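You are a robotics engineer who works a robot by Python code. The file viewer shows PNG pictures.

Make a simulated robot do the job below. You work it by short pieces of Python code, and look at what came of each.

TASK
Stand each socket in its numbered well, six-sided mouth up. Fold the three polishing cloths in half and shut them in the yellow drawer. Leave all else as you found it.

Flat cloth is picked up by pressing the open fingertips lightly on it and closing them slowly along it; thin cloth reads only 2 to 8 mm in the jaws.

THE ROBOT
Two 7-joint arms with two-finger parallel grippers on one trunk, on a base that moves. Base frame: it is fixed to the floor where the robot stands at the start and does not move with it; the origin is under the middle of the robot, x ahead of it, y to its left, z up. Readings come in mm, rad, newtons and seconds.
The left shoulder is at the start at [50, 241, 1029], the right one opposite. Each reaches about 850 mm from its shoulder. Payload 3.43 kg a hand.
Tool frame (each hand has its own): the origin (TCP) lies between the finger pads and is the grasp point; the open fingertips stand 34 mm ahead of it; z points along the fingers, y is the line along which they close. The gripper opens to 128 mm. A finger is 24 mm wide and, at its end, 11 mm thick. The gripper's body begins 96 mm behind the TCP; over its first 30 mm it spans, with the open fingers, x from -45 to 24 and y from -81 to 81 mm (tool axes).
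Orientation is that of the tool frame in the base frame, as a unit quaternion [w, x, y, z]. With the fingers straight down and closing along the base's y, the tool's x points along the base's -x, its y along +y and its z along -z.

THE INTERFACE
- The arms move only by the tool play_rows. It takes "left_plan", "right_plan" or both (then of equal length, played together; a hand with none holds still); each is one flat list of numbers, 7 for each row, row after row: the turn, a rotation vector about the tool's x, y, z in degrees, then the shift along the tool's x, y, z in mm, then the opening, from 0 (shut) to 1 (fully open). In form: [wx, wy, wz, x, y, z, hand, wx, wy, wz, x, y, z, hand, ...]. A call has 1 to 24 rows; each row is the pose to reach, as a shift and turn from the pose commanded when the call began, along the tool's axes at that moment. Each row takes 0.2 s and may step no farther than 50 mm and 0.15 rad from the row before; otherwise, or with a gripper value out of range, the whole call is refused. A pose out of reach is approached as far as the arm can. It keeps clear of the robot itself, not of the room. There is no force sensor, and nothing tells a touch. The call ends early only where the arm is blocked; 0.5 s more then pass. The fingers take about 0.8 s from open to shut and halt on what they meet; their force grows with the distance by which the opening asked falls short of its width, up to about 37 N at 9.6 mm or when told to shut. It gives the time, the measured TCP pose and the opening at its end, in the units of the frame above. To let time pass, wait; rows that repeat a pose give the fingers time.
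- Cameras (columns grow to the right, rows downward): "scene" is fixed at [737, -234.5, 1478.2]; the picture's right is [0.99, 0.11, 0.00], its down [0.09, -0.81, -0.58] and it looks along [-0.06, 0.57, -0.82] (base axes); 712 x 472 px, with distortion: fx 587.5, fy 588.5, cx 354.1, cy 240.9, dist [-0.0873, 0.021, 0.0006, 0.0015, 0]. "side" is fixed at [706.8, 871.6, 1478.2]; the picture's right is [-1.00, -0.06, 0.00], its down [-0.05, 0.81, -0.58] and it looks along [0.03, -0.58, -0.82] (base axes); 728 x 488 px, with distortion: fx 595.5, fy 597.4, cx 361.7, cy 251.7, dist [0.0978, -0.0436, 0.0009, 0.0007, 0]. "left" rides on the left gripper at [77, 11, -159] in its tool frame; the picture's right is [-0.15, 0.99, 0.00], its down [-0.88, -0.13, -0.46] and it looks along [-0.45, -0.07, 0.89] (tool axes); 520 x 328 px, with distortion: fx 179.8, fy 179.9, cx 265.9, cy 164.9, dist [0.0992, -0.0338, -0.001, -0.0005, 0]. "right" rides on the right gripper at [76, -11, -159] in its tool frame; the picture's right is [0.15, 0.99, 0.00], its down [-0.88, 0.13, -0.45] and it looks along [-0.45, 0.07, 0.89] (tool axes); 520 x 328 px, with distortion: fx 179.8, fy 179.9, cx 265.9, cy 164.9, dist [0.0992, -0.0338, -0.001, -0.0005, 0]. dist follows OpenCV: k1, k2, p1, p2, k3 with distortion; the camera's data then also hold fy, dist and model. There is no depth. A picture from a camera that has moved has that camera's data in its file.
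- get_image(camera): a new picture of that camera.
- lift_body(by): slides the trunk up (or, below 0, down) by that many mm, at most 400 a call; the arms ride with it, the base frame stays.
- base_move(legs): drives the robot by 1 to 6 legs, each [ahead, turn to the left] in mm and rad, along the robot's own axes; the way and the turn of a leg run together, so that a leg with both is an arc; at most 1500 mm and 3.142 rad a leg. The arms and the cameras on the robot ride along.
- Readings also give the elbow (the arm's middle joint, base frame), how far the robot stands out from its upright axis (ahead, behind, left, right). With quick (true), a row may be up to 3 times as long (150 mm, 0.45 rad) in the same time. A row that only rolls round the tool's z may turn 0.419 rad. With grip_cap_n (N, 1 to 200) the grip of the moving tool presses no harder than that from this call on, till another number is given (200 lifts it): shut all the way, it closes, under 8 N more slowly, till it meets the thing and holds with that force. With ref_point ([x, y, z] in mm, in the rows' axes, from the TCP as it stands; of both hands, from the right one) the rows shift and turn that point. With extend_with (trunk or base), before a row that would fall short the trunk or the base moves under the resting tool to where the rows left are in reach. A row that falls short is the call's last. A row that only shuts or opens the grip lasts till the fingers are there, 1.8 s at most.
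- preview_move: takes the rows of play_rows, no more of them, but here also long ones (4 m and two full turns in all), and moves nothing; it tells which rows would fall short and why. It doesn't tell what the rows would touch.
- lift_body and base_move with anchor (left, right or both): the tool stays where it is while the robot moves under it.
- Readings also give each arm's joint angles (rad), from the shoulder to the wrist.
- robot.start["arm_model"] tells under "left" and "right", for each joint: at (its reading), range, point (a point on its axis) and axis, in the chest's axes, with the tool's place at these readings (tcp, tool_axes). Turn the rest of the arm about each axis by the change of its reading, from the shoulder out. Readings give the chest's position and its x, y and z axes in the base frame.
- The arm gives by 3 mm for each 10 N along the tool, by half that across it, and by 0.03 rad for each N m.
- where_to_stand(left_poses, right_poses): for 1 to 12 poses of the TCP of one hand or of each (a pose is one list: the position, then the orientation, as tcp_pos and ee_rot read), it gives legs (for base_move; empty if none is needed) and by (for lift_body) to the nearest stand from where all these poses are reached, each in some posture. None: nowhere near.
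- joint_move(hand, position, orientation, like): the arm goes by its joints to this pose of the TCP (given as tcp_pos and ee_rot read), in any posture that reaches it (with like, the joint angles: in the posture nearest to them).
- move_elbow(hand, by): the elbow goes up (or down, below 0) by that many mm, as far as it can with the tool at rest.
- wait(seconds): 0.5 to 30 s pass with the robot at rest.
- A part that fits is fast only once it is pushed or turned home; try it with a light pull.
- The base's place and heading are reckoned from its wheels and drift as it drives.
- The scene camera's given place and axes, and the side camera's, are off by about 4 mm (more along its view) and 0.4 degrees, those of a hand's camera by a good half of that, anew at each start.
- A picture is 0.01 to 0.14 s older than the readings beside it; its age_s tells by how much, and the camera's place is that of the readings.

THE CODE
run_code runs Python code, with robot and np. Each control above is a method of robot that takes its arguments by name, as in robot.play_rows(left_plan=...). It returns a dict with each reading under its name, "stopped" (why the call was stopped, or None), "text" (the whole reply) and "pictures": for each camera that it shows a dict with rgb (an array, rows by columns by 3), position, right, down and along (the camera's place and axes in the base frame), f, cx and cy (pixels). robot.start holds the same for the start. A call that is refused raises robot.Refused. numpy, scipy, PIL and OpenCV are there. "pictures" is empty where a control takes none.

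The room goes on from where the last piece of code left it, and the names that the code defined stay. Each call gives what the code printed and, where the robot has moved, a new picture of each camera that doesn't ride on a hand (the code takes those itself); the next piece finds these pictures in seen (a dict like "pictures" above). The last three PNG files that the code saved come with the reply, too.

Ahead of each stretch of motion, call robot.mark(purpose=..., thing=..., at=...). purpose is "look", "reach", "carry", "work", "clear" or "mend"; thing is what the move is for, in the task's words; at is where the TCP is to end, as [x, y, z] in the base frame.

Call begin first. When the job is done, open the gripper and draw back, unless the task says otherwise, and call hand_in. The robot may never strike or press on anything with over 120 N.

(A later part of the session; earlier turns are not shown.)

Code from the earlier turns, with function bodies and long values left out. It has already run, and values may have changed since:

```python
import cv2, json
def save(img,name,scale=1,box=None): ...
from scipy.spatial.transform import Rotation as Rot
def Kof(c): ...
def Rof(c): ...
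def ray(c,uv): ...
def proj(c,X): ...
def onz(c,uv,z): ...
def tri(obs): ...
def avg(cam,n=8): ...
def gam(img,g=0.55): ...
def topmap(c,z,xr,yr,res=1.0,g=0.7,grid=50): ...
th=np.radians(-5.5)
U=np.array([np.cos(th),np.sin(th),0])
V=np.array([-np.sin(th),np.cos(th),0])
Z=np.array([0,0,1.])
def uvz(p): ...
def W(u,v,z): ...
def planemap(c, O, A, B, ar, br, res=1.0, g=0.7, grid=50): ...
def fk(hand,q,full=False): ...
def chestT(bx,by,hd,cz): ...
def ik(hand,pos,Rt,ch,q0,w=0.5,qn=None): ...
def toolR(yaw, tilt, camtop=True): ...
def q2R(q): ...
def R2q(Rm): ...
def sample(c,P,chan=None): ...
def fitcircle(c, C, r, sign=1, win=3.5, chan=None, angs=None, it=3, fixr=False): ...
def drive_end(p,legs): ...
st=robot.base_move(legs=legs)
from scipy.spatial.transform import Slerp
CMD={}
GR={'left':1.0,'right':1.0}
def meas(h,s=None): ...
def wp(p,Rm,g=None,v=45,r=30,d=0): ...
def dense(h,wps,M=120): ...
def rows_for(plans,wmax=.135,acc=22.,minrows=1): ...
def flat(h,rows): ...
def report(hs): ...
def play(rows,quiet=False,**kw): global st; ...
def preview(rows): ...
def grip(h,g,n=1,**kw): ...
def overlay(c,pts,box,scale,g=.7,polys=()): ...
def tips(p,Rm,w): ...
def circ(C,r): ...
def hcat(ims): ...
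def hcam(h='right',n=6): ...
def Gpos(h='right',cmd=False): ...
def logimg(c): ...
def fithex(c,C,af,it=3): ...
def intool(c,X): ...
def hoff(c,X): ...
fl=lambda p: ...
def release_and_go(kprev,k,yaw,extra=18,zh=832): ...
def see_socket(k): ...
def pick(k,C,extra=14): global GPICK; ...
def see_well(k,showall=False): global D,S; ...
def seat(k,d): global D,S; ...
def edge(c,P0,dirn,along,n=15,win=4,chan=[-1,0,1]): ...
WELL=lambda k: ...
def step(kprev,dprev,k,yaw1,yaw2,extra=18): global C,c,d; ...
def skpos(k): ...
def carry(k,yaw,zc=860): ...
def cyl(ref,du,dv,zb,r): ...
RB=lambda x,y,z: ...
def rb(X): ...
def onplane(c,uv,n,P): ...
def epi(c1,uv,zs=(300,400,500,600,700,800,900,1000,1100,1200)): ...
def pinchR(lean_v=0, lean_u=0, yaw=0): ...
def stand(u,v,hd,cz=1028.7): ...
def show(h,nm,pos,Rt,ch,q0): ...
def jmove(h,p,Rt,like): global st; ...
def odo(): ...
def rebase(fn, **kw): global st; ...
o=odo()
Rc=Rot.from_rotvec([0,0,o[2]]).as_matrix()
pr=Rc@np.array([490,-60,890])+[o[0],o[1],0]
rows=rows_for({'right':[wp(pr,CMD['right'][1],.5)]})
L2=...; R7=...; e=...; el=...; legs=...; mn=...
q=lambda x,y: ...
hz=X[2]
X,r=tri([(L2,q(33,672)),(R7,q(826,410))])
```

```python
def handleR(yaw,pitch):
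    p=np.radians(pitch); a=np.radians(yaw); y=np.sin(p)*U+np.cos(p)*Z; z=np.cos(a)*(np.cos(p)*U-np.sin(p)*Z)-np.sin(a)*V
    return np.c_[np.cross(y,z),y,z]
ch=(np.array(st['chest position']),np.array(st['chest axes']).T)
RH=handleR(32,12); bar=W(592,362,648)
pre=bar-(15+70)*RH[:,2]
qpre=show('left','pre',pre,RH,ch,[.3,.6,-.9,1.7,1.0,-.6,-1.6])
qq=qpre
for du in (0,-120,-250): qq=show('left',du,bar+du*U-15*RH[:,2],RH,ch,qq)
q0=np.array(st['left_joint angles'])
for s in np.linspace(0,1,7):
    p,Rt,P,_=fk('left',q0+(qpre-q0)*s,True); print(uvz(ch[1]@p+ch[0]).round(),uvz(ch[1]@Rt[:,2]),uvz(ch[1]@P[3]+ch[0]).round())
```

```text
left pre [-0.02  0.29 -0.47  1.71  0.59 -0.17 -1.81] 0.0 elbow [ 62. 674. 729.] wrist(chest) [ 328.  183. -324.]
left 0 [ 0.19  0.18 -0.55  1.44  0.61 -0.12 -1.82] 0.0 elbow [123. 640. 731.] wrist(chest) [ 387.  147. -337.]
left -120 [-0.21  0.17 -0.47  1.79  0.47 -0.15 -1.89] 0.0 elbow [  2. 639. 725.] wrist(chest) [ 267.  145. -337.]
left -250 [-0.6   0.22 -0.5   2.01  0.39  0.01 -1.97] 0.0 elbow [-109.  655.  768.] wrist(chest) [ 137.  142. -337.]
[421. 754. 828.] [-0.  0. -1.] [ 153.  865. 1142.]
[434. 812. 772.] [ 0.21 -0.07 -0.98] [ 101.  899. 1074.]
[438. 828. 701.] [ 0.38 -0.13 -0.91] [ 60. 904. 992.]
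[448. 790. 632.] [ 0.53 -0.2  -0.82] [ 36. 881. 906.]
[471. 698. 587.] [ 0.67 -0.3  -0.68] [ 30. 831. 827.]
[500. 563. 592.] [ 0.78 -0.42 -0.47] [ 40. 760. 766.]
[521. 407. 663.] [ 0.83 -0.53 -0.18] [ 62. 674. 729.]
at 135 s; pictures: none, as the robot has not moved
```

```python
for q00 in ([.4,.7,-1.2,1.7,1.7,-.5,-2.3],[.7,.8,-1.6,1.7,2.2,-.8,-2.4],[.2,.6,-.9,1.7,1.5,-.4,-2.3]):
    qpre=show('left','pre',pre,RH,ch,q00); qq=qpre
    for du in (0,-120,-250): qq=show('left',du,bar+du*U-15*RH[:,2],RH,ch,qq)
    print([tuple(uvz(ch[1]@fk('left',q0+(qpre-q0)*s)[0]+ch[0]).round().astype(int).tolist()) for s in np.linspace(0,1,7)])
RH2=handleR(25,30); pre2=bar-85*RH2[:,2]
for q00 in ([.4,.5,-.9,1.7,.9,-.6,-1.6],[.7,.8,-1.3,1.7,1.5,-.6,-1.8]):
    qpre=show('left','pre2',pre2,RH2,ch,q00); qq=qpre
    for du in (0,-120,-250): qq=show('left',du,bar+du*U-15*RH2[:,2],RH2,ch,qq)
    print([tuple(uvz(ch[1]@fk('left',q0+(qpre-q0)*s)[0]+ch[0]).round().astype(int).tolist()) for s in np.linspace(0,1,7)])
```

```text
left pre [-0.07  0.17 -0.35  1.71  0.91 -0.26 -2.25] 0.0 elbow [ 46. 642. 722.] wrist(chest) [ 328.  183. -324.]
left 0 [ 0.14  0.1  -0.43  1.44  0.95 -0.2  -2.28] 0.0 elbow [110. 616. 725.] wrist(chest) [ 387.  147. -337.]
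left -120 [-0.25  0.08 -0.38  1.79  0.82 -0.21 -2.32] 0.0 elbow [-10. 615. 724.] wrist(chest) [ 267.  145. -337.]
left -250 [-0.6   0.22 -0.51  2.01  0.78  0.02 -2.36] 0.0 elbow [-108.  657.  768.] wrist(chest) [ 137.  142. -337.]
[(421, 754, 828), (429, 800, 772), (432, 806, 703), (440, 764, 636), (461, 674, 593), (492, 548, 597), (521, 407, 663)]
left pre [ 0.49  0.68 -1.28  1.71  2.08  0.49 -2.73] 0.0 elbow [177. 772. 808.] wrist(chest) [ 328.  183. -324.]
left 0 [ 0.59  0.48 -1.26  1.44  2.05  0.41 -2.67] 0.0 elbow [213. 719. 796.] wrist(chest) [ 387.  147. -337.]
left -120 [ 0.39  0.62 -1.34  1.79  2.05  0.64 -2.82] 0.0 elbow [156. 759. 787.] wrist(chest) [ 267.  145. -337.]
left -250 [ 0.15  0.7  -1.46  2.01  1.83  0.86 -2.87] 0.0 elbow [ 93. 779. 782.] wrist(chest) [ 137.  142. -337.]
[(421, 754, 828), (434, 774, 780), (454, 764, 729), (479, 717, 682), (505, 635, 651), (523, 526, 644), (521, 407, 663)]
left pre [-0.07  0.17 -0.34  1.71  0.92 -0.27 -2.26] 0.0 elbow [ 46. 641. 721.] wrist(chest) [ 328.  183. -324.]
left 0 [ 0.14  0.09 -0.42  1.44  0.96 -0.2  -2.29] 0.0 elbow [110. 615. 725.] wrist(chest) [ 387.  147. -337.]
left -120 [-0.25  0.08 -0.38  1.79  0.83 -0.21 -2.33] 0.0 elbow [-10. 614. 724.] wrist(chest) [ 267.  145. -337.]
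left -250 [-0.6   0.22 -0.51  2.01  0.79  0.02 -2.37] 0.0 elbow [-108.  657.  768.] wrist(chest) [ 137.  142. -337.]
[(421, 754, 828), (429, 799, 772), (431, 806, 703), (440, 763, 636), (461, 673, 593), (492, 547, 597), (521, 407, 663)]
left pre2 [ 0.08  0.22 -0.49  1.9   0.14 -0.76 -1.22] 0.0 elbow [ 92. 654. 727.] wrist(chest) [ 343.  149. -235.]
left 0 [ 0.23  0.12 -0.52  1.59  0.14 -0.64 -1.24] 0.0 elbow [138. 621. 732.] wrist(chest) [ 399.  120. -267.]
left -120 [-0.14  0.14 -0.53  1.96 -0.06 -0.68 -1.21] 0.0 elbow [ 24. 628. 721.] wrist(chest) [ 279.  118. -267.]
left -250 [-0.59  0.13 -0.56  2.2  -0.31 -0.53 -1.22] 0.0 elbow [-109.  629.  763.] wrist(chest) [ 149.  116. -267.]
[(421, 754, 828), (415, 822, 770), (408, 837, 695), (417, 791, 625), (447, 691, 585), (490, 552, 600), (525, 398, 687)]
left pre2 [ 0.3   0.49 -0.83  1.9  -0.   -0.74 -0.7 ] 0.0 elbow [148. 727. 765.] wrist(chest) [ 343.  149. -235.]
left 0 [ 0.43  0.34 -0.87  1.59  0.   -0.61 -0.72] 0.0 elbow [185. 683. 764.] wrist(chest) [ 399.  120. -267.]
left -120 [ 0.09  0.41 -0.84  1.96 -0.25 -0.74 -0.65] 0.0 elbow [ 91. 705. 741.] wrist(chest) [ 279.  118. -267.]
left -250 [-0.29  0.46 -0.9   2.2  -0.64 -0.75 -0.54] 0.0 elbow [-18. 721. 752.] wrist(chest) [ 149.  115. -267.]
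[(421, 754, 828), (416, 835, 775), (411, 858, 704), (425, 819, 636), (462, 719, 597), (505, 571, 609), (525, 398, 687)]
at 135 s; pictures: none, as the robot has not moved
```

```python
RH=handleR(28,22); pre=bar-(15+105)*RH[:,2]
qpre=show('left','pre',pre,RH,ch,[.3,.55,-.85,1.9,0.1,-.6,-.8])
print([tuple(uvz(ch[1]@fk('left',q0+(qpre-q0)*s)[0]+ch[0]).round().astype(int).tolist()) for s in np.linspace(0,1,7)])
robot.mark(purpose='reach',thing='yellow drawer',at=fl(bar-15*RH[:,2]))
try:
    jmove('left',pre,RH,qpre)
    L3=hcam('left',6); R8=hcam('right',4); save(gam(L3,.7),'a.png',2.5)
except robot.Refused as e: print('refused',e)
```

```text
left pre [ 0.08  0.53 -0.7   1.97 -0.13 -0.51 -0.76] 0.0 elbow [ 88. 741. 757.] wrist(chest) [ 303.  179. -263.]
[(421, 754, 828), (422, 830, 770), (419, 853, 702), (429, 817, 639), (455, 722, 602), (484, 581, 614), (494, 418, 688)]
None
t=139.3 left tcp uvz [493.26 417.4  687.2 ] err [-0.5  -0.94 -0.49] rot err mrad [ 1.3  0.4 -1.7] w 128.2 q [ 0.08  0.54 -0.71  1.97 -0.14 -0.52 -0.74] elbow [ 88. 742. 757.] cz 1028.3
at 139 s; pictures: scene, side, a.png
```

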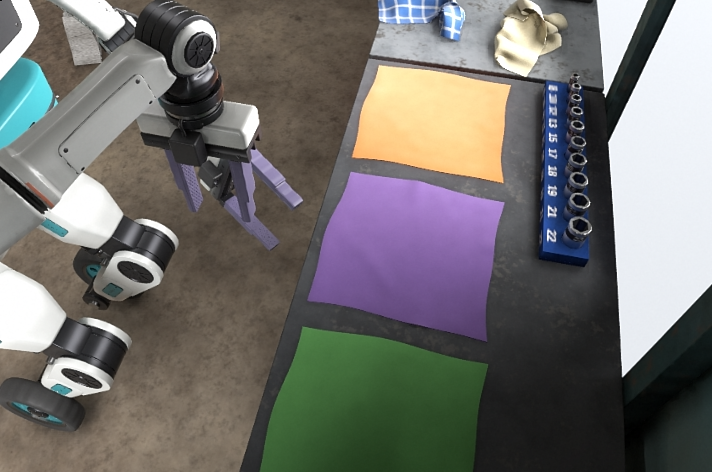

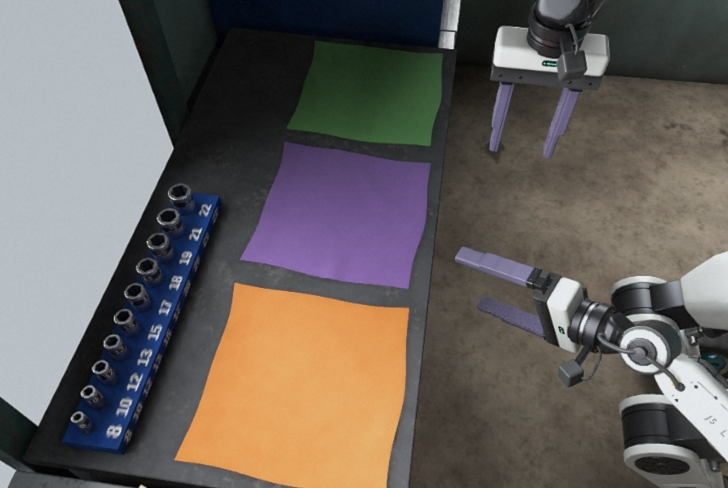

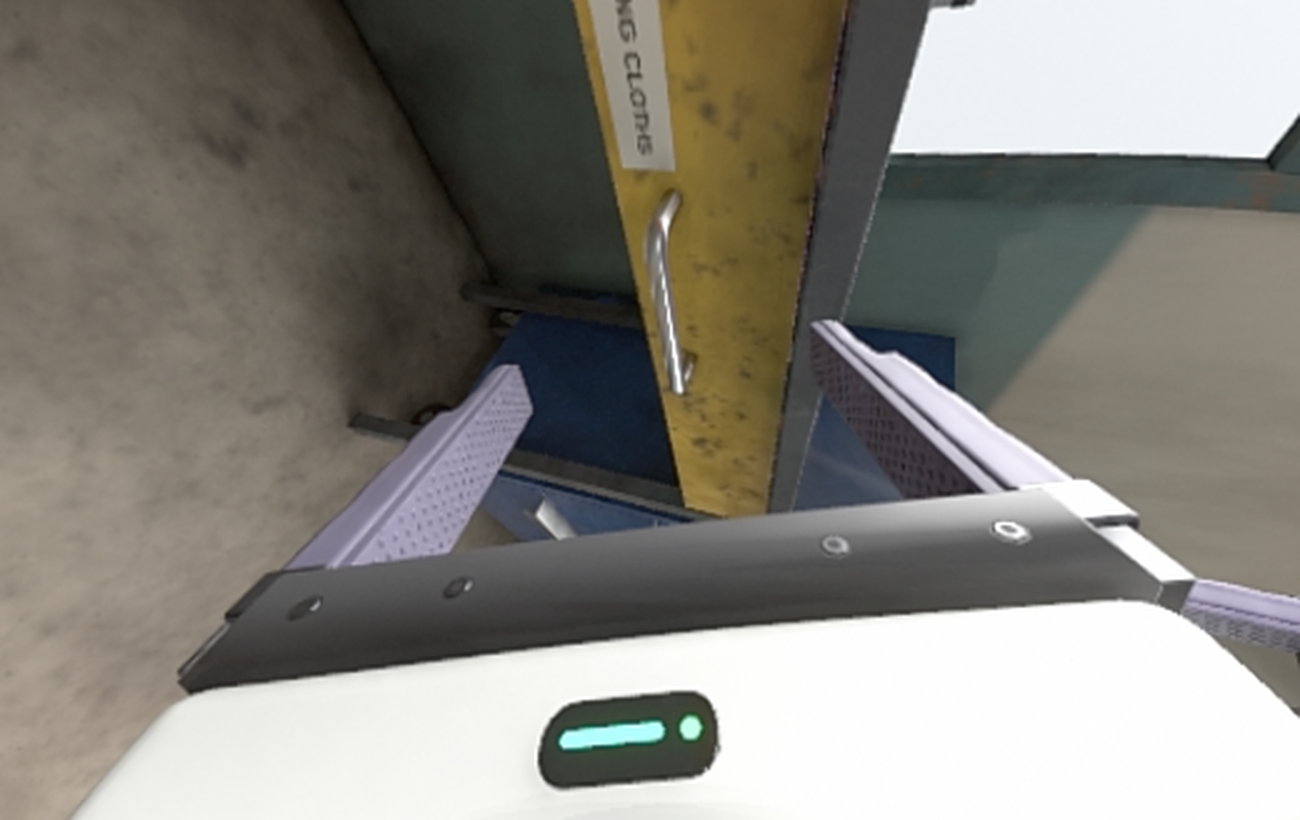

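```python
def uzray(c,px):
    d=uvz(ray(c,q(*px))); p=uvz(c['position']); n=np.array([d[2],-d[0]]); n/=np.linalg.norm(n); return n,n@p[[0,2]]
rs=[uzray(L3,(663,290)),uzray(R7,(815,210)),uzray(L2,(260,545))]
for sel in ([0,1],[0,2],[0,1,2]):
    print(sel,np.linalg.lstsq(np.array([rs[i][0] for i in sel]),np.array([rs[i][1] for i in sel]),rcond=None)[0])
for px in ((657,240),(663,290),(678,385),(673,197),(690,357)): print(px,uvz(onz(L3,q(*px),650)))
X,r=tri([(L3,q(690,357)),(L2,q(220,583))]); print('post foot',uvz(X),r)
rs2=[uzray(L3,(620,210)),uzray(L2,(500,516))]; print('drawer bottom',np.linalg.solve(np.array([r[0] for r in rs2]),np.array([r[1] for r in rs2])))
for px in ((620,210),(818,190),(880,190)): print(px,[uvz(onplane(L3,q(*px),U,W(u,0,0))).round() for u in (582,626)])
print('chest top',uvz(onplane(L3,q(955,338),V,W(0,-82,0))),uvz(onplane(L3,q(955,390),V,W(0,-82,0))))
```

```text
[0, 1] [594.8  647.45]
[0, 2] [587.03 651.03]
[0, 1, 2] [593.17 646.96]
(657, 240) [592.2  416.56 650.  ]
(663, 290) [589.26 386.28 650.  ]
(678, 385) [587.5  299.35 650.  ]
(673, 197) [622.06 421.68 650.  ]
(690, 357) [618.05 296.27 650.  ]
post foot [629.32 279.8  645.84] [array([0.3, 1. ]), array([1.2, 0. ])]
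drawer bottom [618.35 618.2 ]
(620, 210) [array([582., 438., 638.]), array([626., 409., 614.])]
(818, 190) [array([582., 452., 727.]), array([626., 426., 724.])]
(880, 190) [array([582., 453., 749.]), array([626., 427., 752.])]
chest top [1060.16  -82.    959.82] [946.02 -82.   959.75]
at 139 s; pictures: none, as the robot has not moved
```

```python
bar=W(593,362,647.5); pg=bar-20*RH[:,2]
play(rows_for({'left':[wp(pg-45*RH[:,2],RH,.26,v=18,r=0),wp(pg,RH,.24,v=16)]}))
L4=hcam('left',4)
grip('left',0,grip_cap_n=200)
L5=hcam('left',4)
hcat([overlay(L4,[],(190,60,340,220),4),overlay(L5,[],(190,60,340,220),4)]).save('a.png')
rows=rows_for({'left':[wp(pg-240*U,RH,0,v=22)]},acc=8); preview(rows)
```

```text
7 rows
t=141.3 left tcp uvz [576.03 370.62 654.7 ] err [-0.6  -0.77  0.58] rot err mrad [-1.6 -3.2 -0.6] w 31.0 q [ 0.32  0.33 -0.78  1.56 -0.13 -0.4  -0.77] elbow [157. 679. 750.] cz 1028.4
1 rows
t=141.9 left tcp uvz [576.22 370.73 654.7 ] err [-0.41 -0.65  0.58] rot err mrad [-3.6 -5.6 -1.5] w 11.5 q [ 0.32  0.33 -0.78  1.56 -0.13 -0.4  -0.77] elbow [157. 679. 749.] cz 1028.4
13 rows: every row is in reach
at 142 s; pictures: scene, side, a.png
```

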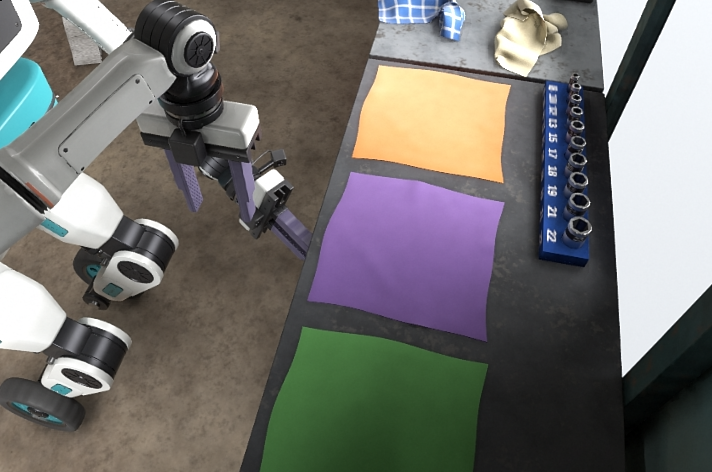

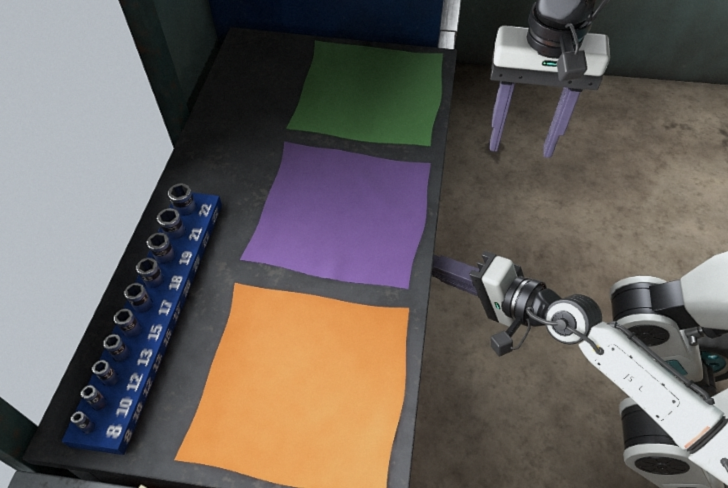

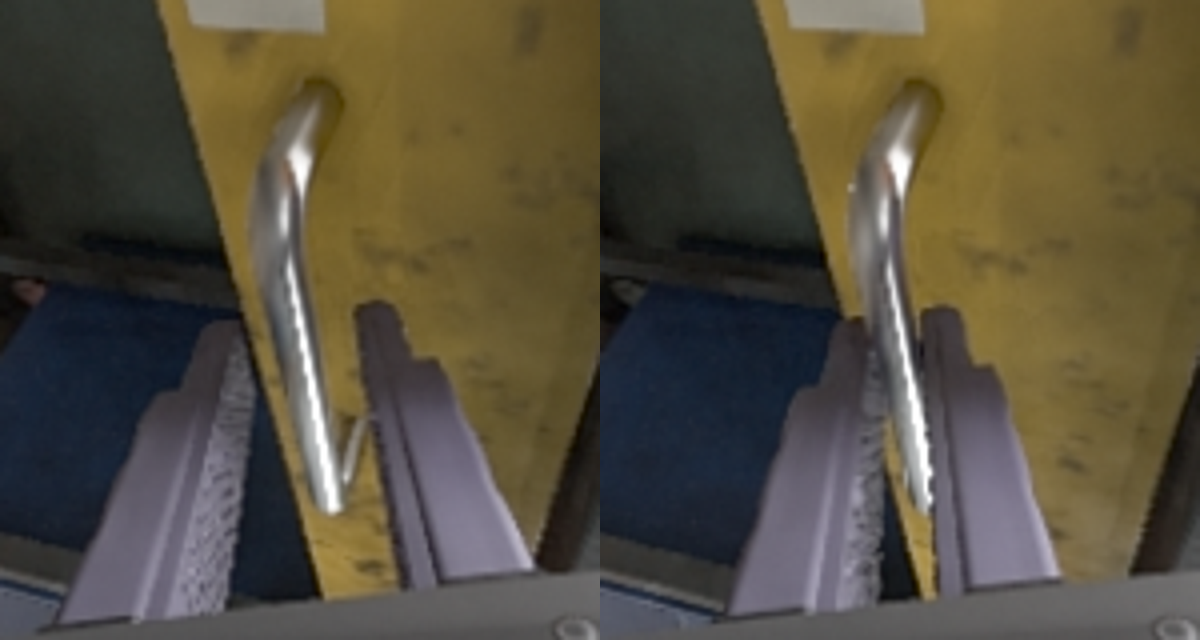

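```python
robot.mark(purpose='work',thing='yellow drawer',at=fl(pg-230*U))
play(rows_for({'left':[wp(pg-175*U,RH,0,v=22,r=0),wp(pg-230*U,RH,0,v=12)]},acc=7))
L6=hcam('left',4); R9=hcam('right',4); S=avg('scene',4); D=avg('side',4)
save(gam(R9,.7),'b.png',2); overlay(L6,[],(190,60,340,220),4).save('a.png')
```

```text
15 rows
t=145.9 left tcp uvz [347.56 371.82 655.3 ] err [0.94 0.43 1.18] rot err mrad [ -2.7 -10.8   5.9] w 11.5 q [-0.02  0.63 -1.16  2.11 -0.94 -0.76 -0.09] elbow [ 53. 763. 768.] cz 1029.2
at 146 s; pictures: scene, side, b.png, a.png
```

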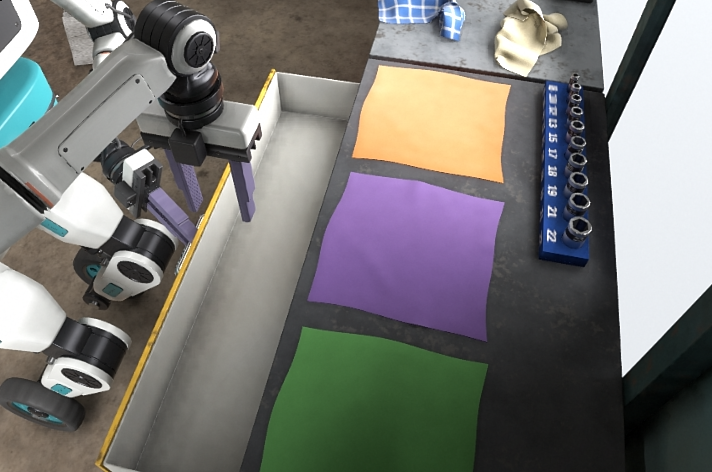

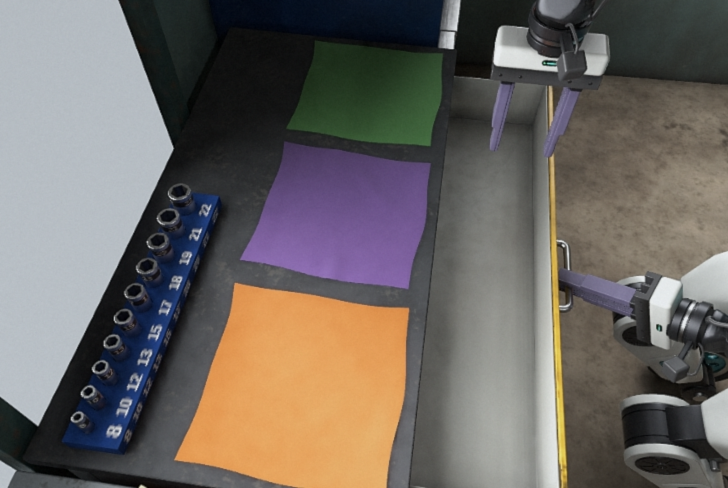

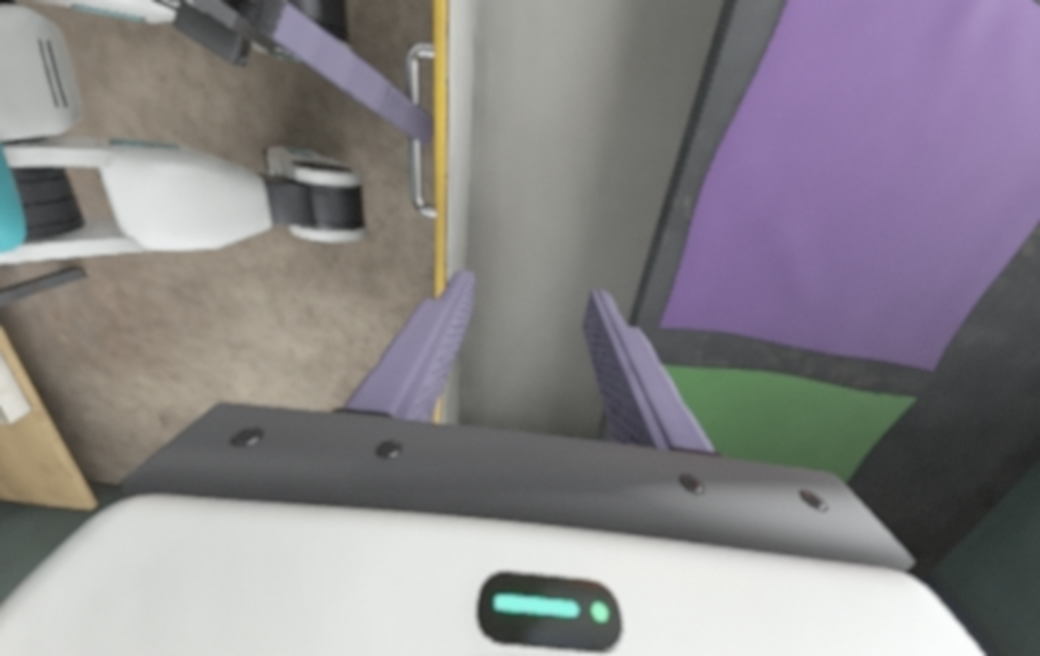

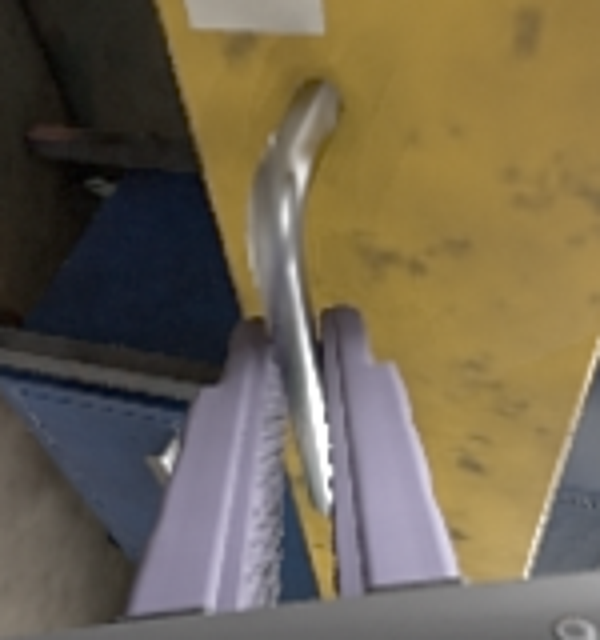

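```python
hcat([overlay(S,[],(240,55,380,150),5),overlay(D,[],(430,60,570,155),5)]).save('a.png')
hcat([overlay(S,[],(80,400,280,472),5)]).save('b.png')
for nm,c_,top,bot in (('left end',S,(277,73),(281,111)),('right end',D,(547,88),(531,124)),('right endS',S,(106,461),(135,470))):
    T=onz(c_,top,724); print(nm,'top',uvz(T),'floor if 618/622/626',[uvz(onz(c_,bot,z)).round() for z in (618,622,626)])
```

```text
left end top [416.78 729.04 724.  ] floor if 618/622/626 [array([413., 734., 618.]), array([414., 730., 622.]), array([416., 726., 626.])]
right end top [416.02 -20.7  724.  ] floor if 618/622/626 [array([421., -38., 618.]), array([422., -34., 622.]), array([422., -29., 626.])]
right endS top [408.4  -38.97 724.  ] floor if 618/622/626 [array([406., -24., 618.]), array([408., -25., 622.]), array([410., -25., 626.])]
at 146 s; pictures: a.png, b.png
```

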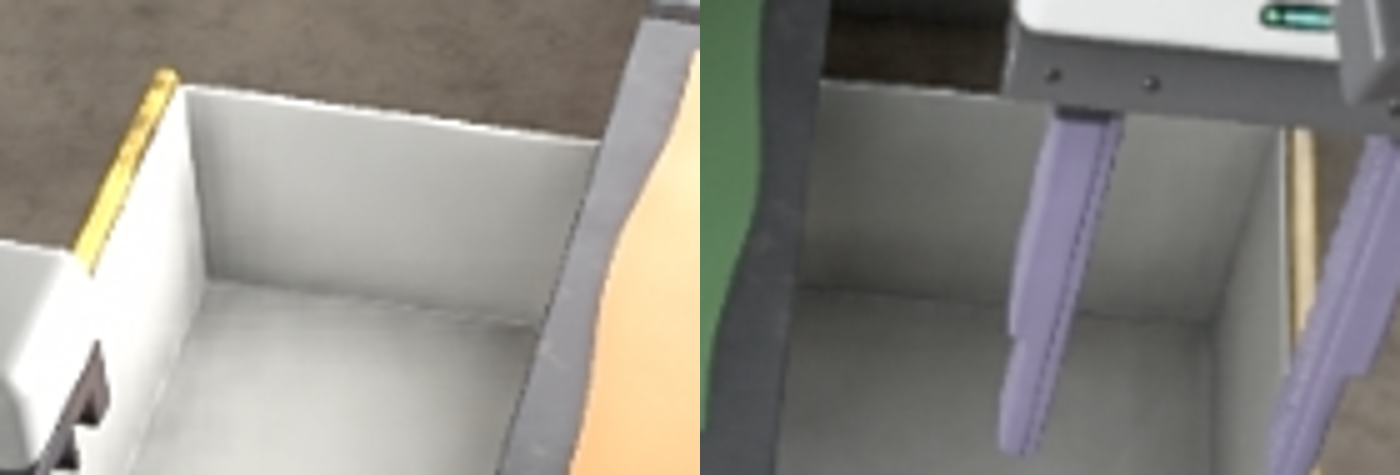

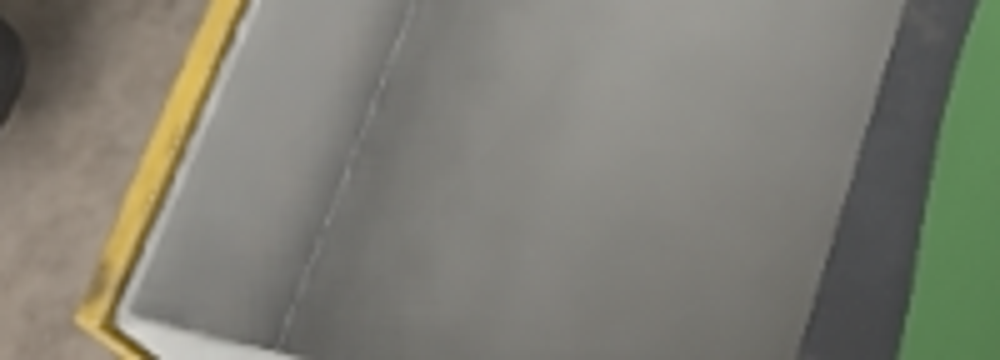

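```python
def clothmask(c,name):
    hsv=cv2.cvtColor(np.clip(np.asarray(c['rgb'] if isinstance(c,dict) else c),0,255).astype(np.uint8),cv2.COLOR_RGB2HSV).astype(int); h,s,v=hsv[...,0],hsv[...,1],hsv[...,2]
    m={'purple':(h>128)&(h<150)&(s>75)&(v>50),'orange':(h>8)&(h<24)&(s>85)&(v>140),'green':(h>40)&(h<75)&(s>70)&(v>18)}[name]
    m=cv2.morphologyEx(m.astype(np.uint8),cv2.MORPH_OPEN,np.ones((3,3)))
    n,lab,stt,_=cv2.connectedComponentsWithStats(m); return (lab==1+np.argmax(stt[1:,4])) if n>1 else m>0
def outline(c,name,z):
    m=clothmask(c,name); ct=max(cv2.findContours(m.astype(np.uint8),cv2.RETR_EXTERNAL,cv2.CHAIN_APPROX_NONE)[0],key=len)[:,0,:]
    return uvz(onz(c,ct,z))[:,:2]
for name in ('purple','orange','green'):
    for nm,c_ in (('S',S),('D',D)):
        o_=outline(c_,name,749); mid=o_[np.abs(o_[:,0]-738)<12]; v0,v1=mid[:,1].min(),mid[:,1].max(); out=[]
        for v in (v0+30,(v0+v1)/2,v1-30):
            s_=o_[np.abs(o_[:,1]-v)<4]; out.append((round(v),round(s_[:,0].min()),round(s_[:,0].max()),round((s_[:,0].min()+s_[:,0].max())/2,1)))
        print(name,nm,round(v0),round(v1),out)
o=odo(); Rc=Rot.from_rotvec([0,0,o[2]]).as_matrix(); rel=lambda x,y,z:Rc@np.array([x,y,z])+[o[0],o[1],0]
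RP=Rc@Rot.from_rotvec([0,0,-th]).as_matrix()@pinchR()
pl0=CMD['left'][0]; pr0=CMD['right'][0]; Rr0=CMD['right'][1]
Rmid=Slerp([0,1],Rot.from_matrix([RH,RP]))(.35).as_matrix()
GR['left']=.25
plansL=[wp(pl0-34*RH[:,2]+8*V,RH,.25,v=25,r=14),wp(W(345,470,800),Rmid,.33,r=70),wp(rel(527,89,845),RP,.42)]
plansR=[wp(pr0,Rr0),wp(pr0+(rel(520,-103,845)-pr0)*.6,Rr0,.45,r=20),wp(rel(520,-103,845),RP,.42)]
rows=rows_for({'left':plansL,'right':plansR}); GR['left']=0
r=preview(rows)
```

```text
purple S 221 480 [(251, 608, 857, np.float64(732.7)), (350, 606, 861, np.float64(733.6)), (450, 619, 869, np.float64(744.1))]
purple D 225 479 [(255, 617, 863, np.float64(739.9)), (352, 612, 867, np.float64(739.5)), (449, 625, 874, np.float64(749.4))]
orange S 510 760 [(540, 613, 864, np.float64(738.4)), (635, 608, 864, np.float64(736.3)), (730, 691, 865, np.float64(778.3))]
orange D 510 766 [(540, 619, 868, np.float64(743.7)), (638, 612, 868, np.float64(740.1)), (736, 621, 872, np.float64(746.3))]
green S 12 192 [(42, 602, 861, np.float64(731.6)), (102, 606, 860, np.float64(733.2)), (162, 611, 866, np.float64(738.8))]
green D -63 195 [(-33, 619, 867, np.float64(743.0)), (66, 613, 868, np.float64(740.3)), (165, 620, 872, np.float64(746.0))]
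13 rows: left hand would fall short: row 2, 3, 4, 5, 6, 7, 8, 9, 10, 11, 12, 13 (row 2: the arm would meet the robot's body; short by 21.0 mm and 0.0 rad; another posture of the arm reaches the last pose; with extend_with the robot looks for a place from which the rows are in reach)
at 146 s; pictures: scene, side
```

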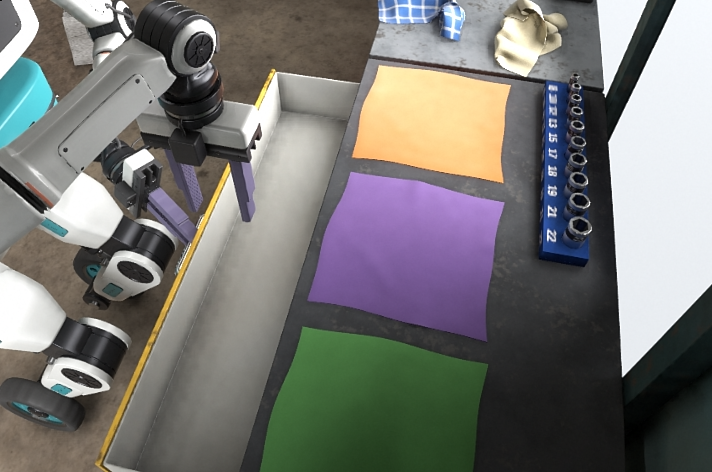

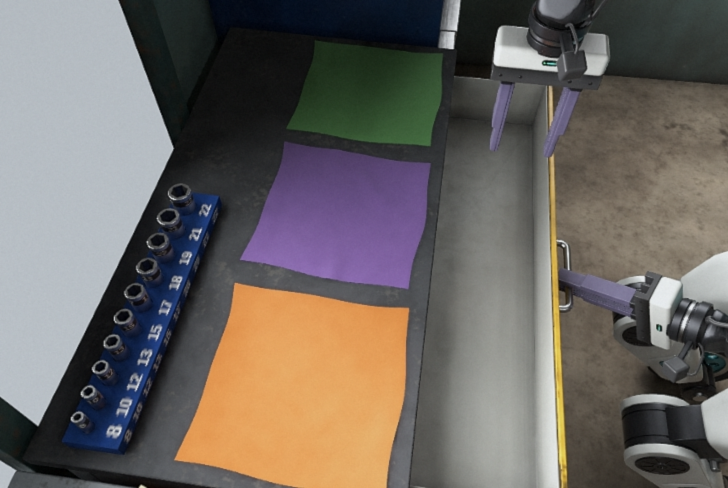

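```python
R1_=handleR(44,20); tipc=pl0+20*RH[:,2]
w1=tipc+W(-32,14,3)-20*R1_[:,2]
R2_=Slerp([0,1],Rot.from_matrix([handleR(50,30),RP]))(.3).as_matrix()
GR['left']=.25
plansL=[wp(w1,R1_,.25,v=30,r=16),wp(W(350,500,790),R2_,.33,r=70),wp(rel(527,89,845),RP,.42)]
rows=rows_for({'left':plansL,'right':plansR}); GR['left']=0
r=preview(rows)
ch=(np.array(st['chest position']),np.array(st['chest axes']).T); qq=np.array(st['left_joint angles'])
for p,Rt,g in rows['left']:
    qq,e=ik('left',p,Rt,ch,qq); P=fk('left',qq,True)[2]; print(uvz(p+34*Rt[:,2]).round(),qq,round(e,1),P[5].round())
```

```text
16 rows: left hand would fall short: row 7, 8, 9, 10 (row 7: joint 4 at its end (1 is at the shoulder); short by 22.0 mm and 0.07 rad; another posture of the arm reaches the last pose; with extend_with the robot looks for a place from which the rows are in reach)
[369. 357. 643.] [-0.02  0.67 -1.16  2.12 -0.94 -0.71 -0.06] 0.0 [ 157.  142. -300.]
[359. 360. 645.] [-0.03  0.74 -1.15  2.12 -1.   -0.59  0.04] 0.0 [ 157.  164. -305.]
[350. 364. 647.] [-0.06  0.8  -1.11  2.12 -1.11 -0.46  0.17] 0.0 [ 159.  186. -310.]
[343. 371. 653.] [-0.07  0.87 -1.08  2.14 -1.15 -0.37  0.25] 0.0 [ 164.  206. -305.]
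[349. 398. 680.] [ 0.14  1.04 -1.21  2.32 -0.72 -0.49  0.06] 0.0 [ 176.  226. -250.]
[355. 426. 710.] [ 0.35  1.21 -1.26  2.47 -0.3  -0.55 -0.08] 0.0 [ 192.  248. -193.]
[364. 452. 740.] [ 1.    1.35 -1.7   2.48  0.12 -0.44 -0.13] 14.7 [ 229.  276. -148.]
[382. 464. 761.] [ 1.59  1.32 -2.04  2.48  0.7  -0.53 -0.36] 11.6 [263. 275. -94.]
[397. 467. 771.] [ 1.75  1.21 -2.04  2.48  0.9  -0.72 -0.3 ] 1.7 [278. 251. -58.]
[415. 466. 778.] [ 1.84  1.07 -1.99  2.39  1.13 -0.84 -0.31] 0.0 [309. 228. -30.]
[437. 460. 784.] [ 1.88  0.92 -1.95  2.24  1.34 -0.94 -0.34] 0.0 [348. 201.  -7.]
[458. 453. 790.] [ 1.9   0.78 -1.91  2.07  1.53 -1.05 -0.39] 0.0 [390. 173.  12.]
[479. 447. 796.] [ 1.9   0.63 -1.88  1.86  1.68 -1.17 -0.46] 0.0 [434. 145.  29.]
[500. 441. 803.] [ 1.89  0.49 -1.86  1.63  1.79 -1.3  -0.53] 0.0 [479. 117.  42.]
[516. 436. 809.] [ 1.87  0.37 -1.86  1.42  1.86 -1.41 -0.59] 0.0 [514.  97.  49.]
[522. 434. 811.] [ 1.86  0.32 -1.86  1.34  1.88 -1.45 -0.62] 0.0 [527.  89.  52.]
at 146 s; pictures: scene, side
```

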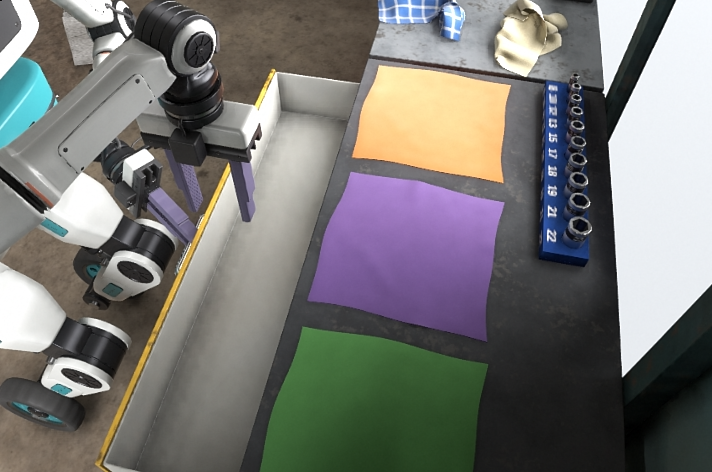

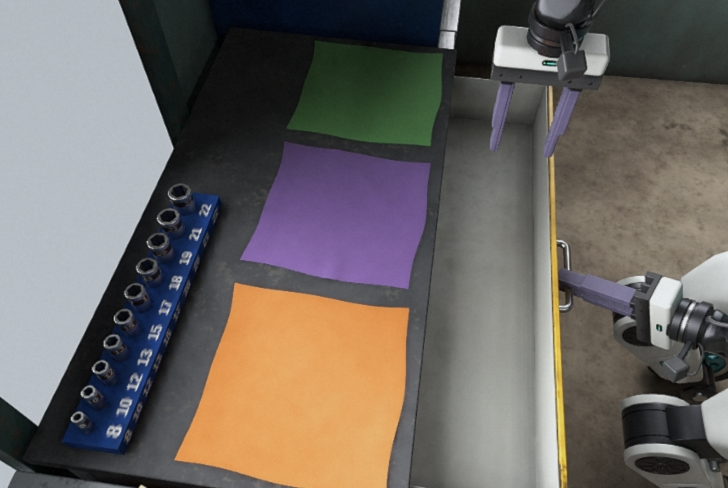

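```python
R2_=Slerp([0,1],Rot.from_matrix([handleR(50,30),RP]))(.58).as_matrix()
GR['left']=.25
plansL=[wp(w1,R1_,.25,v=30,r=14),wp(W(352,440,765),R2_,.3,r=45,d=34),wp(rel(527,89,845),RP,.42)]
rows=rows_for({'left':plansL,'right':plansR}); GR['left']=0
r=preview(rows)
mn=1e9
for p,Rt,g in rows['left']:
    T=uvz(np.array([p+Rt@[x,y*(g*64+17),z] for x in (-12,12) for y in (-1,1) for z in (34,0,-40)]))
    T=T[T[:,2]<730]
    if len(T): print(round(T[:,0].max()),end=' ')
if 'fall short' not in r['text']:
    robot.mark(purpose='clear',thing='yellow drawer',at=fl(rows['left'][-1][0]))
    grip('left',.25,quiet=True)
    play(rows)
```

```text
16 rows: left hand would fall short: row 8, 9, 10, 11, 12, 13 (row 8: joint 4 at its end (1 is at the shoulder); short by 22.0 mm and 0.122 rad; another posture of the arm reaches the last pose; with extend_with the robot looks for a place from which the rows are in reach)
387 378 368 363 366 371 376 329 327 328
at 146 s; pictures: scene, side
```

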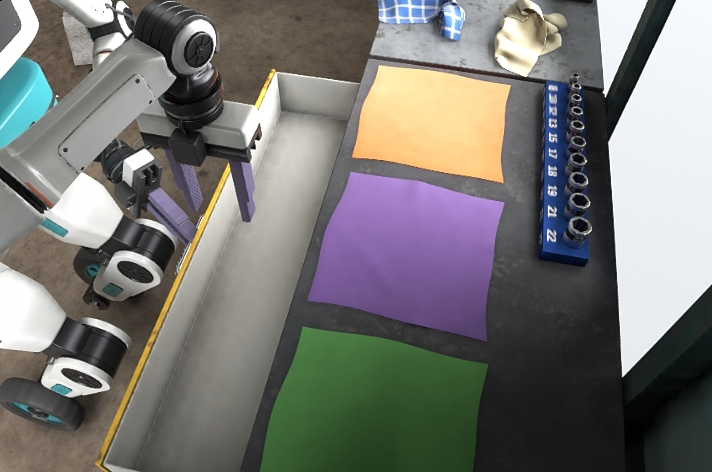

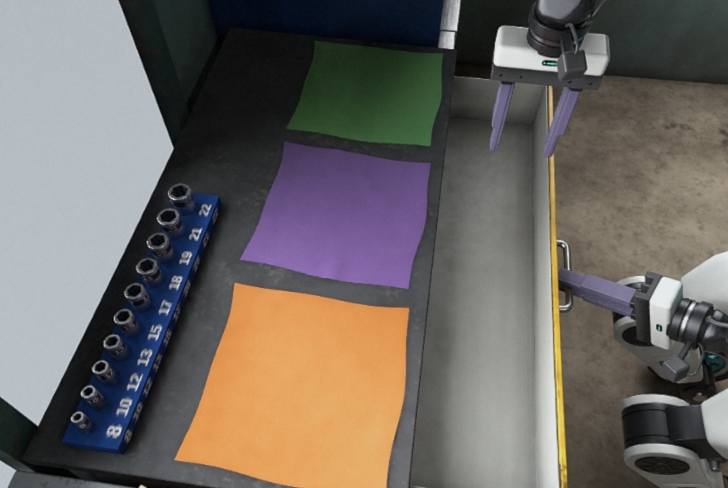

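```python
def clear_drawer(p,Rt,g):
    P=[p+Rt@[x,y*(g*64+t),z] for x in (-12,12) for y in (-1,1) for t in (0,13) for z in (34,15,0,-40,-90)]+[p+Rt@[x,y,z] for x in (-45,24) for y in (-81,81) for z in (-96,-130)]+[p+Rt@[x,y,-150] for x in (60,105) for y in (-20,40)]
    T=uvz(np.array(P)); return np.min(np.maximum(396-T[:,0],T[:,2]-726))
sh=ch[0]+ch[1]@[50,241,0]
best=[]
for f2 in (.55,.7,.85):
  for z2 in (650,680,710):
    for v2 in (440,470):
      R2_=Slerp([0,1],Rot.from_matrix([handleR(60,30),RP]))(f2).as_matrix(); R3_=Slerp([0,1],Rot.from_matrix([R2_,RP]))(.6).as_matrix()
      GR['left']=.25
      pl_=[wp(w1,R1_,.25,v=30,r=10),wp(W(348,v2,z2),R2_,.25,r=30,d=34),wp(W(365,v2-10,785),R3_,.3,r=45,d=34),wp(rel(527,89,845),RP,.42)]
      rw=rows_for({'left':pl_})['left']; GR['left']=0
      dm=min(np.linalg.norm(p-236*Rt[:,2]-sh) for p,Rt,g in rw); cl=min(clear_drawer(*r_) for r_ in rw[1:])
      best.append((round(dm),round(cl),len(rw),f2,z2,v2,pl_))
best.sort(key=lambda b:-min(b[0]-240,b[1]*1.5))
for b in best[:5]: print(b[:6])
plansL=best[0][6]; tr=rel(520,-103,845)
plansR=[wp(pr0,Rr0),wp(pr0+(tr-pr0)*.4,Rr0,.47,r=10),wp(pr0+(tr-pr0)*.7,Rr0,.44,r=10),wp(tr,RP,.42)]
GR['left']=.25; rows=rows_for({'left':plansL,'right':plansR}); GR['left']=0
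r=preview(rows); print([uvz(p+34*Rt[:,2]).round().tolist() for p,Rt,g in rows['left'][:9]])
```

```text
(255, 8, 19, 0.7, 650, 440)
(256, 8, 21, 0.85, 650, 440)
(252, 8, 21, 0.85, 650, 470)
(251, 8, 19, 0.7, 650, 470)
(254, 6, 18, 0.55, 650, 440)
19 rows: every row is in reach
[[369.0, 357.0, 643.0], [359.0, 360.0, 645.0], [349.0, 364.0, 646.0], [343.0, 368.0, 648.0], [343.0, 377.0, 646.0], [345.0, 386.0, 646.0], [346.0, 395.0, 646.0], [347.0, 405.0, 646.0], [348.0, 414.0, 647.0]]
at 146 s; pictures: scene, side
```

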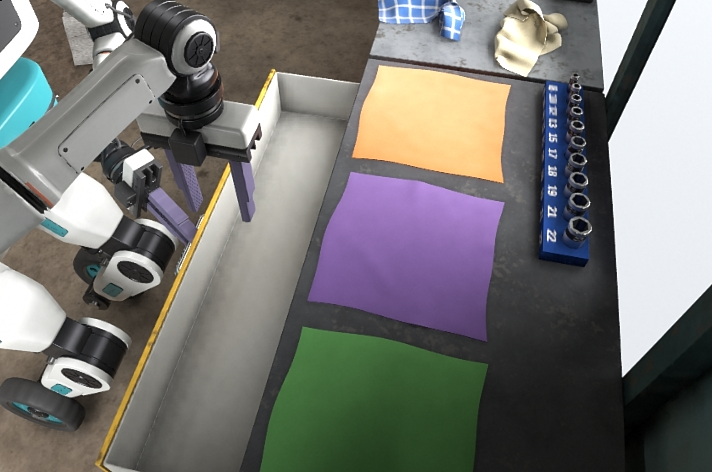

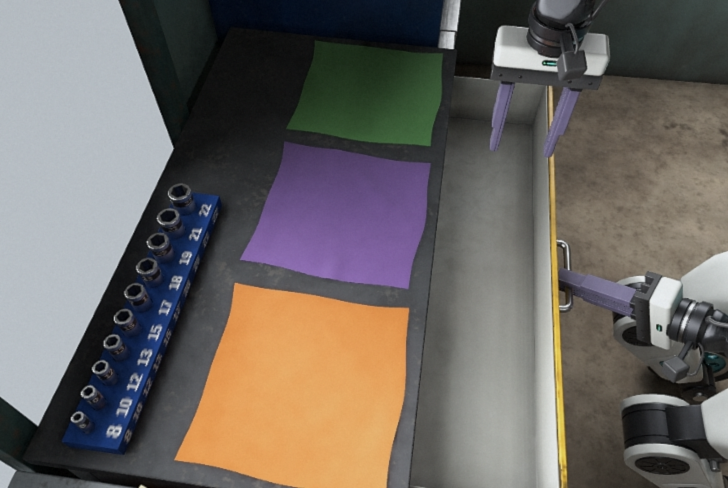

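```python
def clear_bar(p,Rt,g,ub=363.5):
    P=uvz(np.array([p+Rt@[x,y*(g*64+t),z] for x in np.linspace(-12,12,5) for y in (-1,1) for t in (0,5.5,11) for z in np.arange(34,-30,-4)]))
    d1=np.sqrt((P[:,0]-ub)**2+(P[:,2]-647.5)**2+np.maximum(P[:,1]-420,0)**2)
    d2=np.sqrt(np.maximum(ub-P[:,0],0)**2+(P[:,2]-647.5)**2+(P[:,1]-420)**2)
    return min(d1.min(),d2.min())-6
R2_=Slerp([0,1],Rot.from_matrix([handleR(60,30),RP]))(.78).as_matrix(); R3_=Slerp([0,1],Rot.from_matrix([R2_,RP]))(.6).as_matrix()
w1=tipc+W(-38,14,5)-20*R1_[:,2]
plansL=[wp(w1,R1_,.25,v=30,r=10),wp(W(340,435,672),R2_,.22,r=30,d=34),wp(W(358,430,785),R3_,.3,r=45,d=34),wp(rel(527,89,845),RP,.42)]
GR['left']=.25; rows=rows_for({'left':plansL,'right':plansR}); GR['left']=0
cb=[round(clear_bar(*r_)) for r_ in rows['left']]; cd=[round(clear_drawer(*r_)) for r_ in rows['left']]; print(cb,cd)
r=preview(rows)
if 'fall short' not in r['text'] and min(cb)>=5 and min(cd)>=5:
    robot.mark(purpose='clear',thing='yellow drawer',at=fl(rows['left'][-1][0]))
    grip('left',.25,quiet=True)
    play(rows)
```

```text
[8, 6, 7, 14, 13, 12, 11, 12, 12, 14, 18, 23, 38, 78, 115, 136, 143, 150, 155, 158] [11, 22, 34, 41, 39, 36, 33, 30, 29, 28, 27, 28, 25, 17, 43, 62, 69, 77, 83, 85]
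20 rows: every row is in reach
20 rows
t=151.7 left tcp uvz [521.8  434.01 844.7 ] err [-0.45  0.05 -0.3 ] rot err mrad [-1.3  1.5  2.1] w 53.6 q [ 1.5   0.33 -1.28  1.34  1.44 -1.81 -0.58] elbow [ 349.  671. 1012.] cz 1029.1
t=151.7 right tcp uvz [511.26 240.91 845.7 ] err [-0.29 -1.22  0.7 ] rot err mrad [-1.3  1.5 -3.6] w 54.4 q [ 1.61  0.4  -1.47  1.4  -1.55  1.7  -0.56] elbow [ 330.    5. 1044.] cz 1029.1
at 152 s; pictures: scene, side
```

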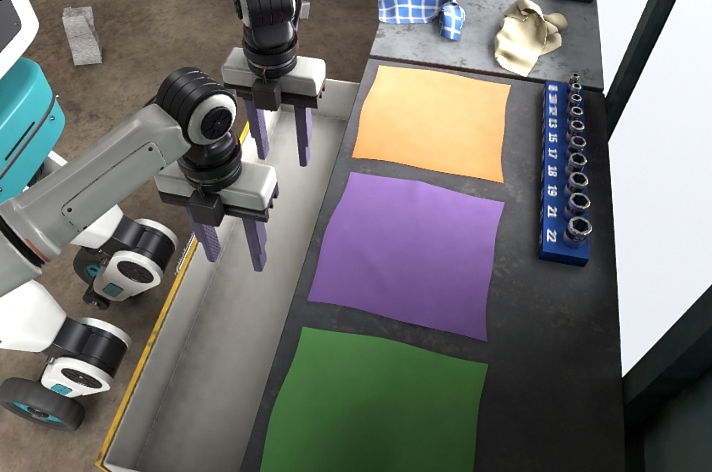

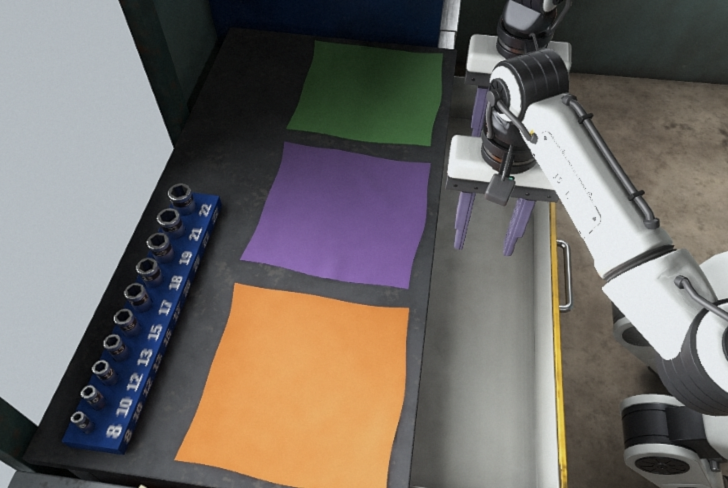

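```python
robot.mark(purpose='reach',thing='purple polishing cloth',at=fl(W(740,350,785)))
rebase(robot.base_move,legs=[[221.,float(np.radians(1.1))]])
L7=hcam('left',5); R10=hcam('right',5)
a=planemap(L7,W(0,0,752),V,U,(560,140),(920,380),.8); b=planemap(R10,W(0,0,752),V,U,(560,140),(920,380),.8); hcat([a,b]).save('a.png')
save(gam(L7,.8),'b.png',2)
```

```text
stopped None base uv [216.17 351.84] heading 0.2
t=153.6 left tcp uvz [742.22 442.37 845.  ] err [-0.57 -0.12  0.  ] rot err mrad [-1.3  1.5  2. ] w 53.6 q [ 1.5   0.33 -1.28  1.34  1.44 -1.81 -0.58] elbow [ 565.  675. 1013.] cz 1029.1
t=153.6 right tcp uvz [736.08 249.5  845.6 ] err [-0.35 -0.98  0.6 ] rot err mrad [-1.3  1.5 -3.6] w 54.4 q [ 1.61  0.4  -1.47  1.4  -1.55  1.7  -0.56] elbow [ 560.   10. 1044.] cz 1029.1
at 154 s; pictures: scene, side, a.png, b.png
```

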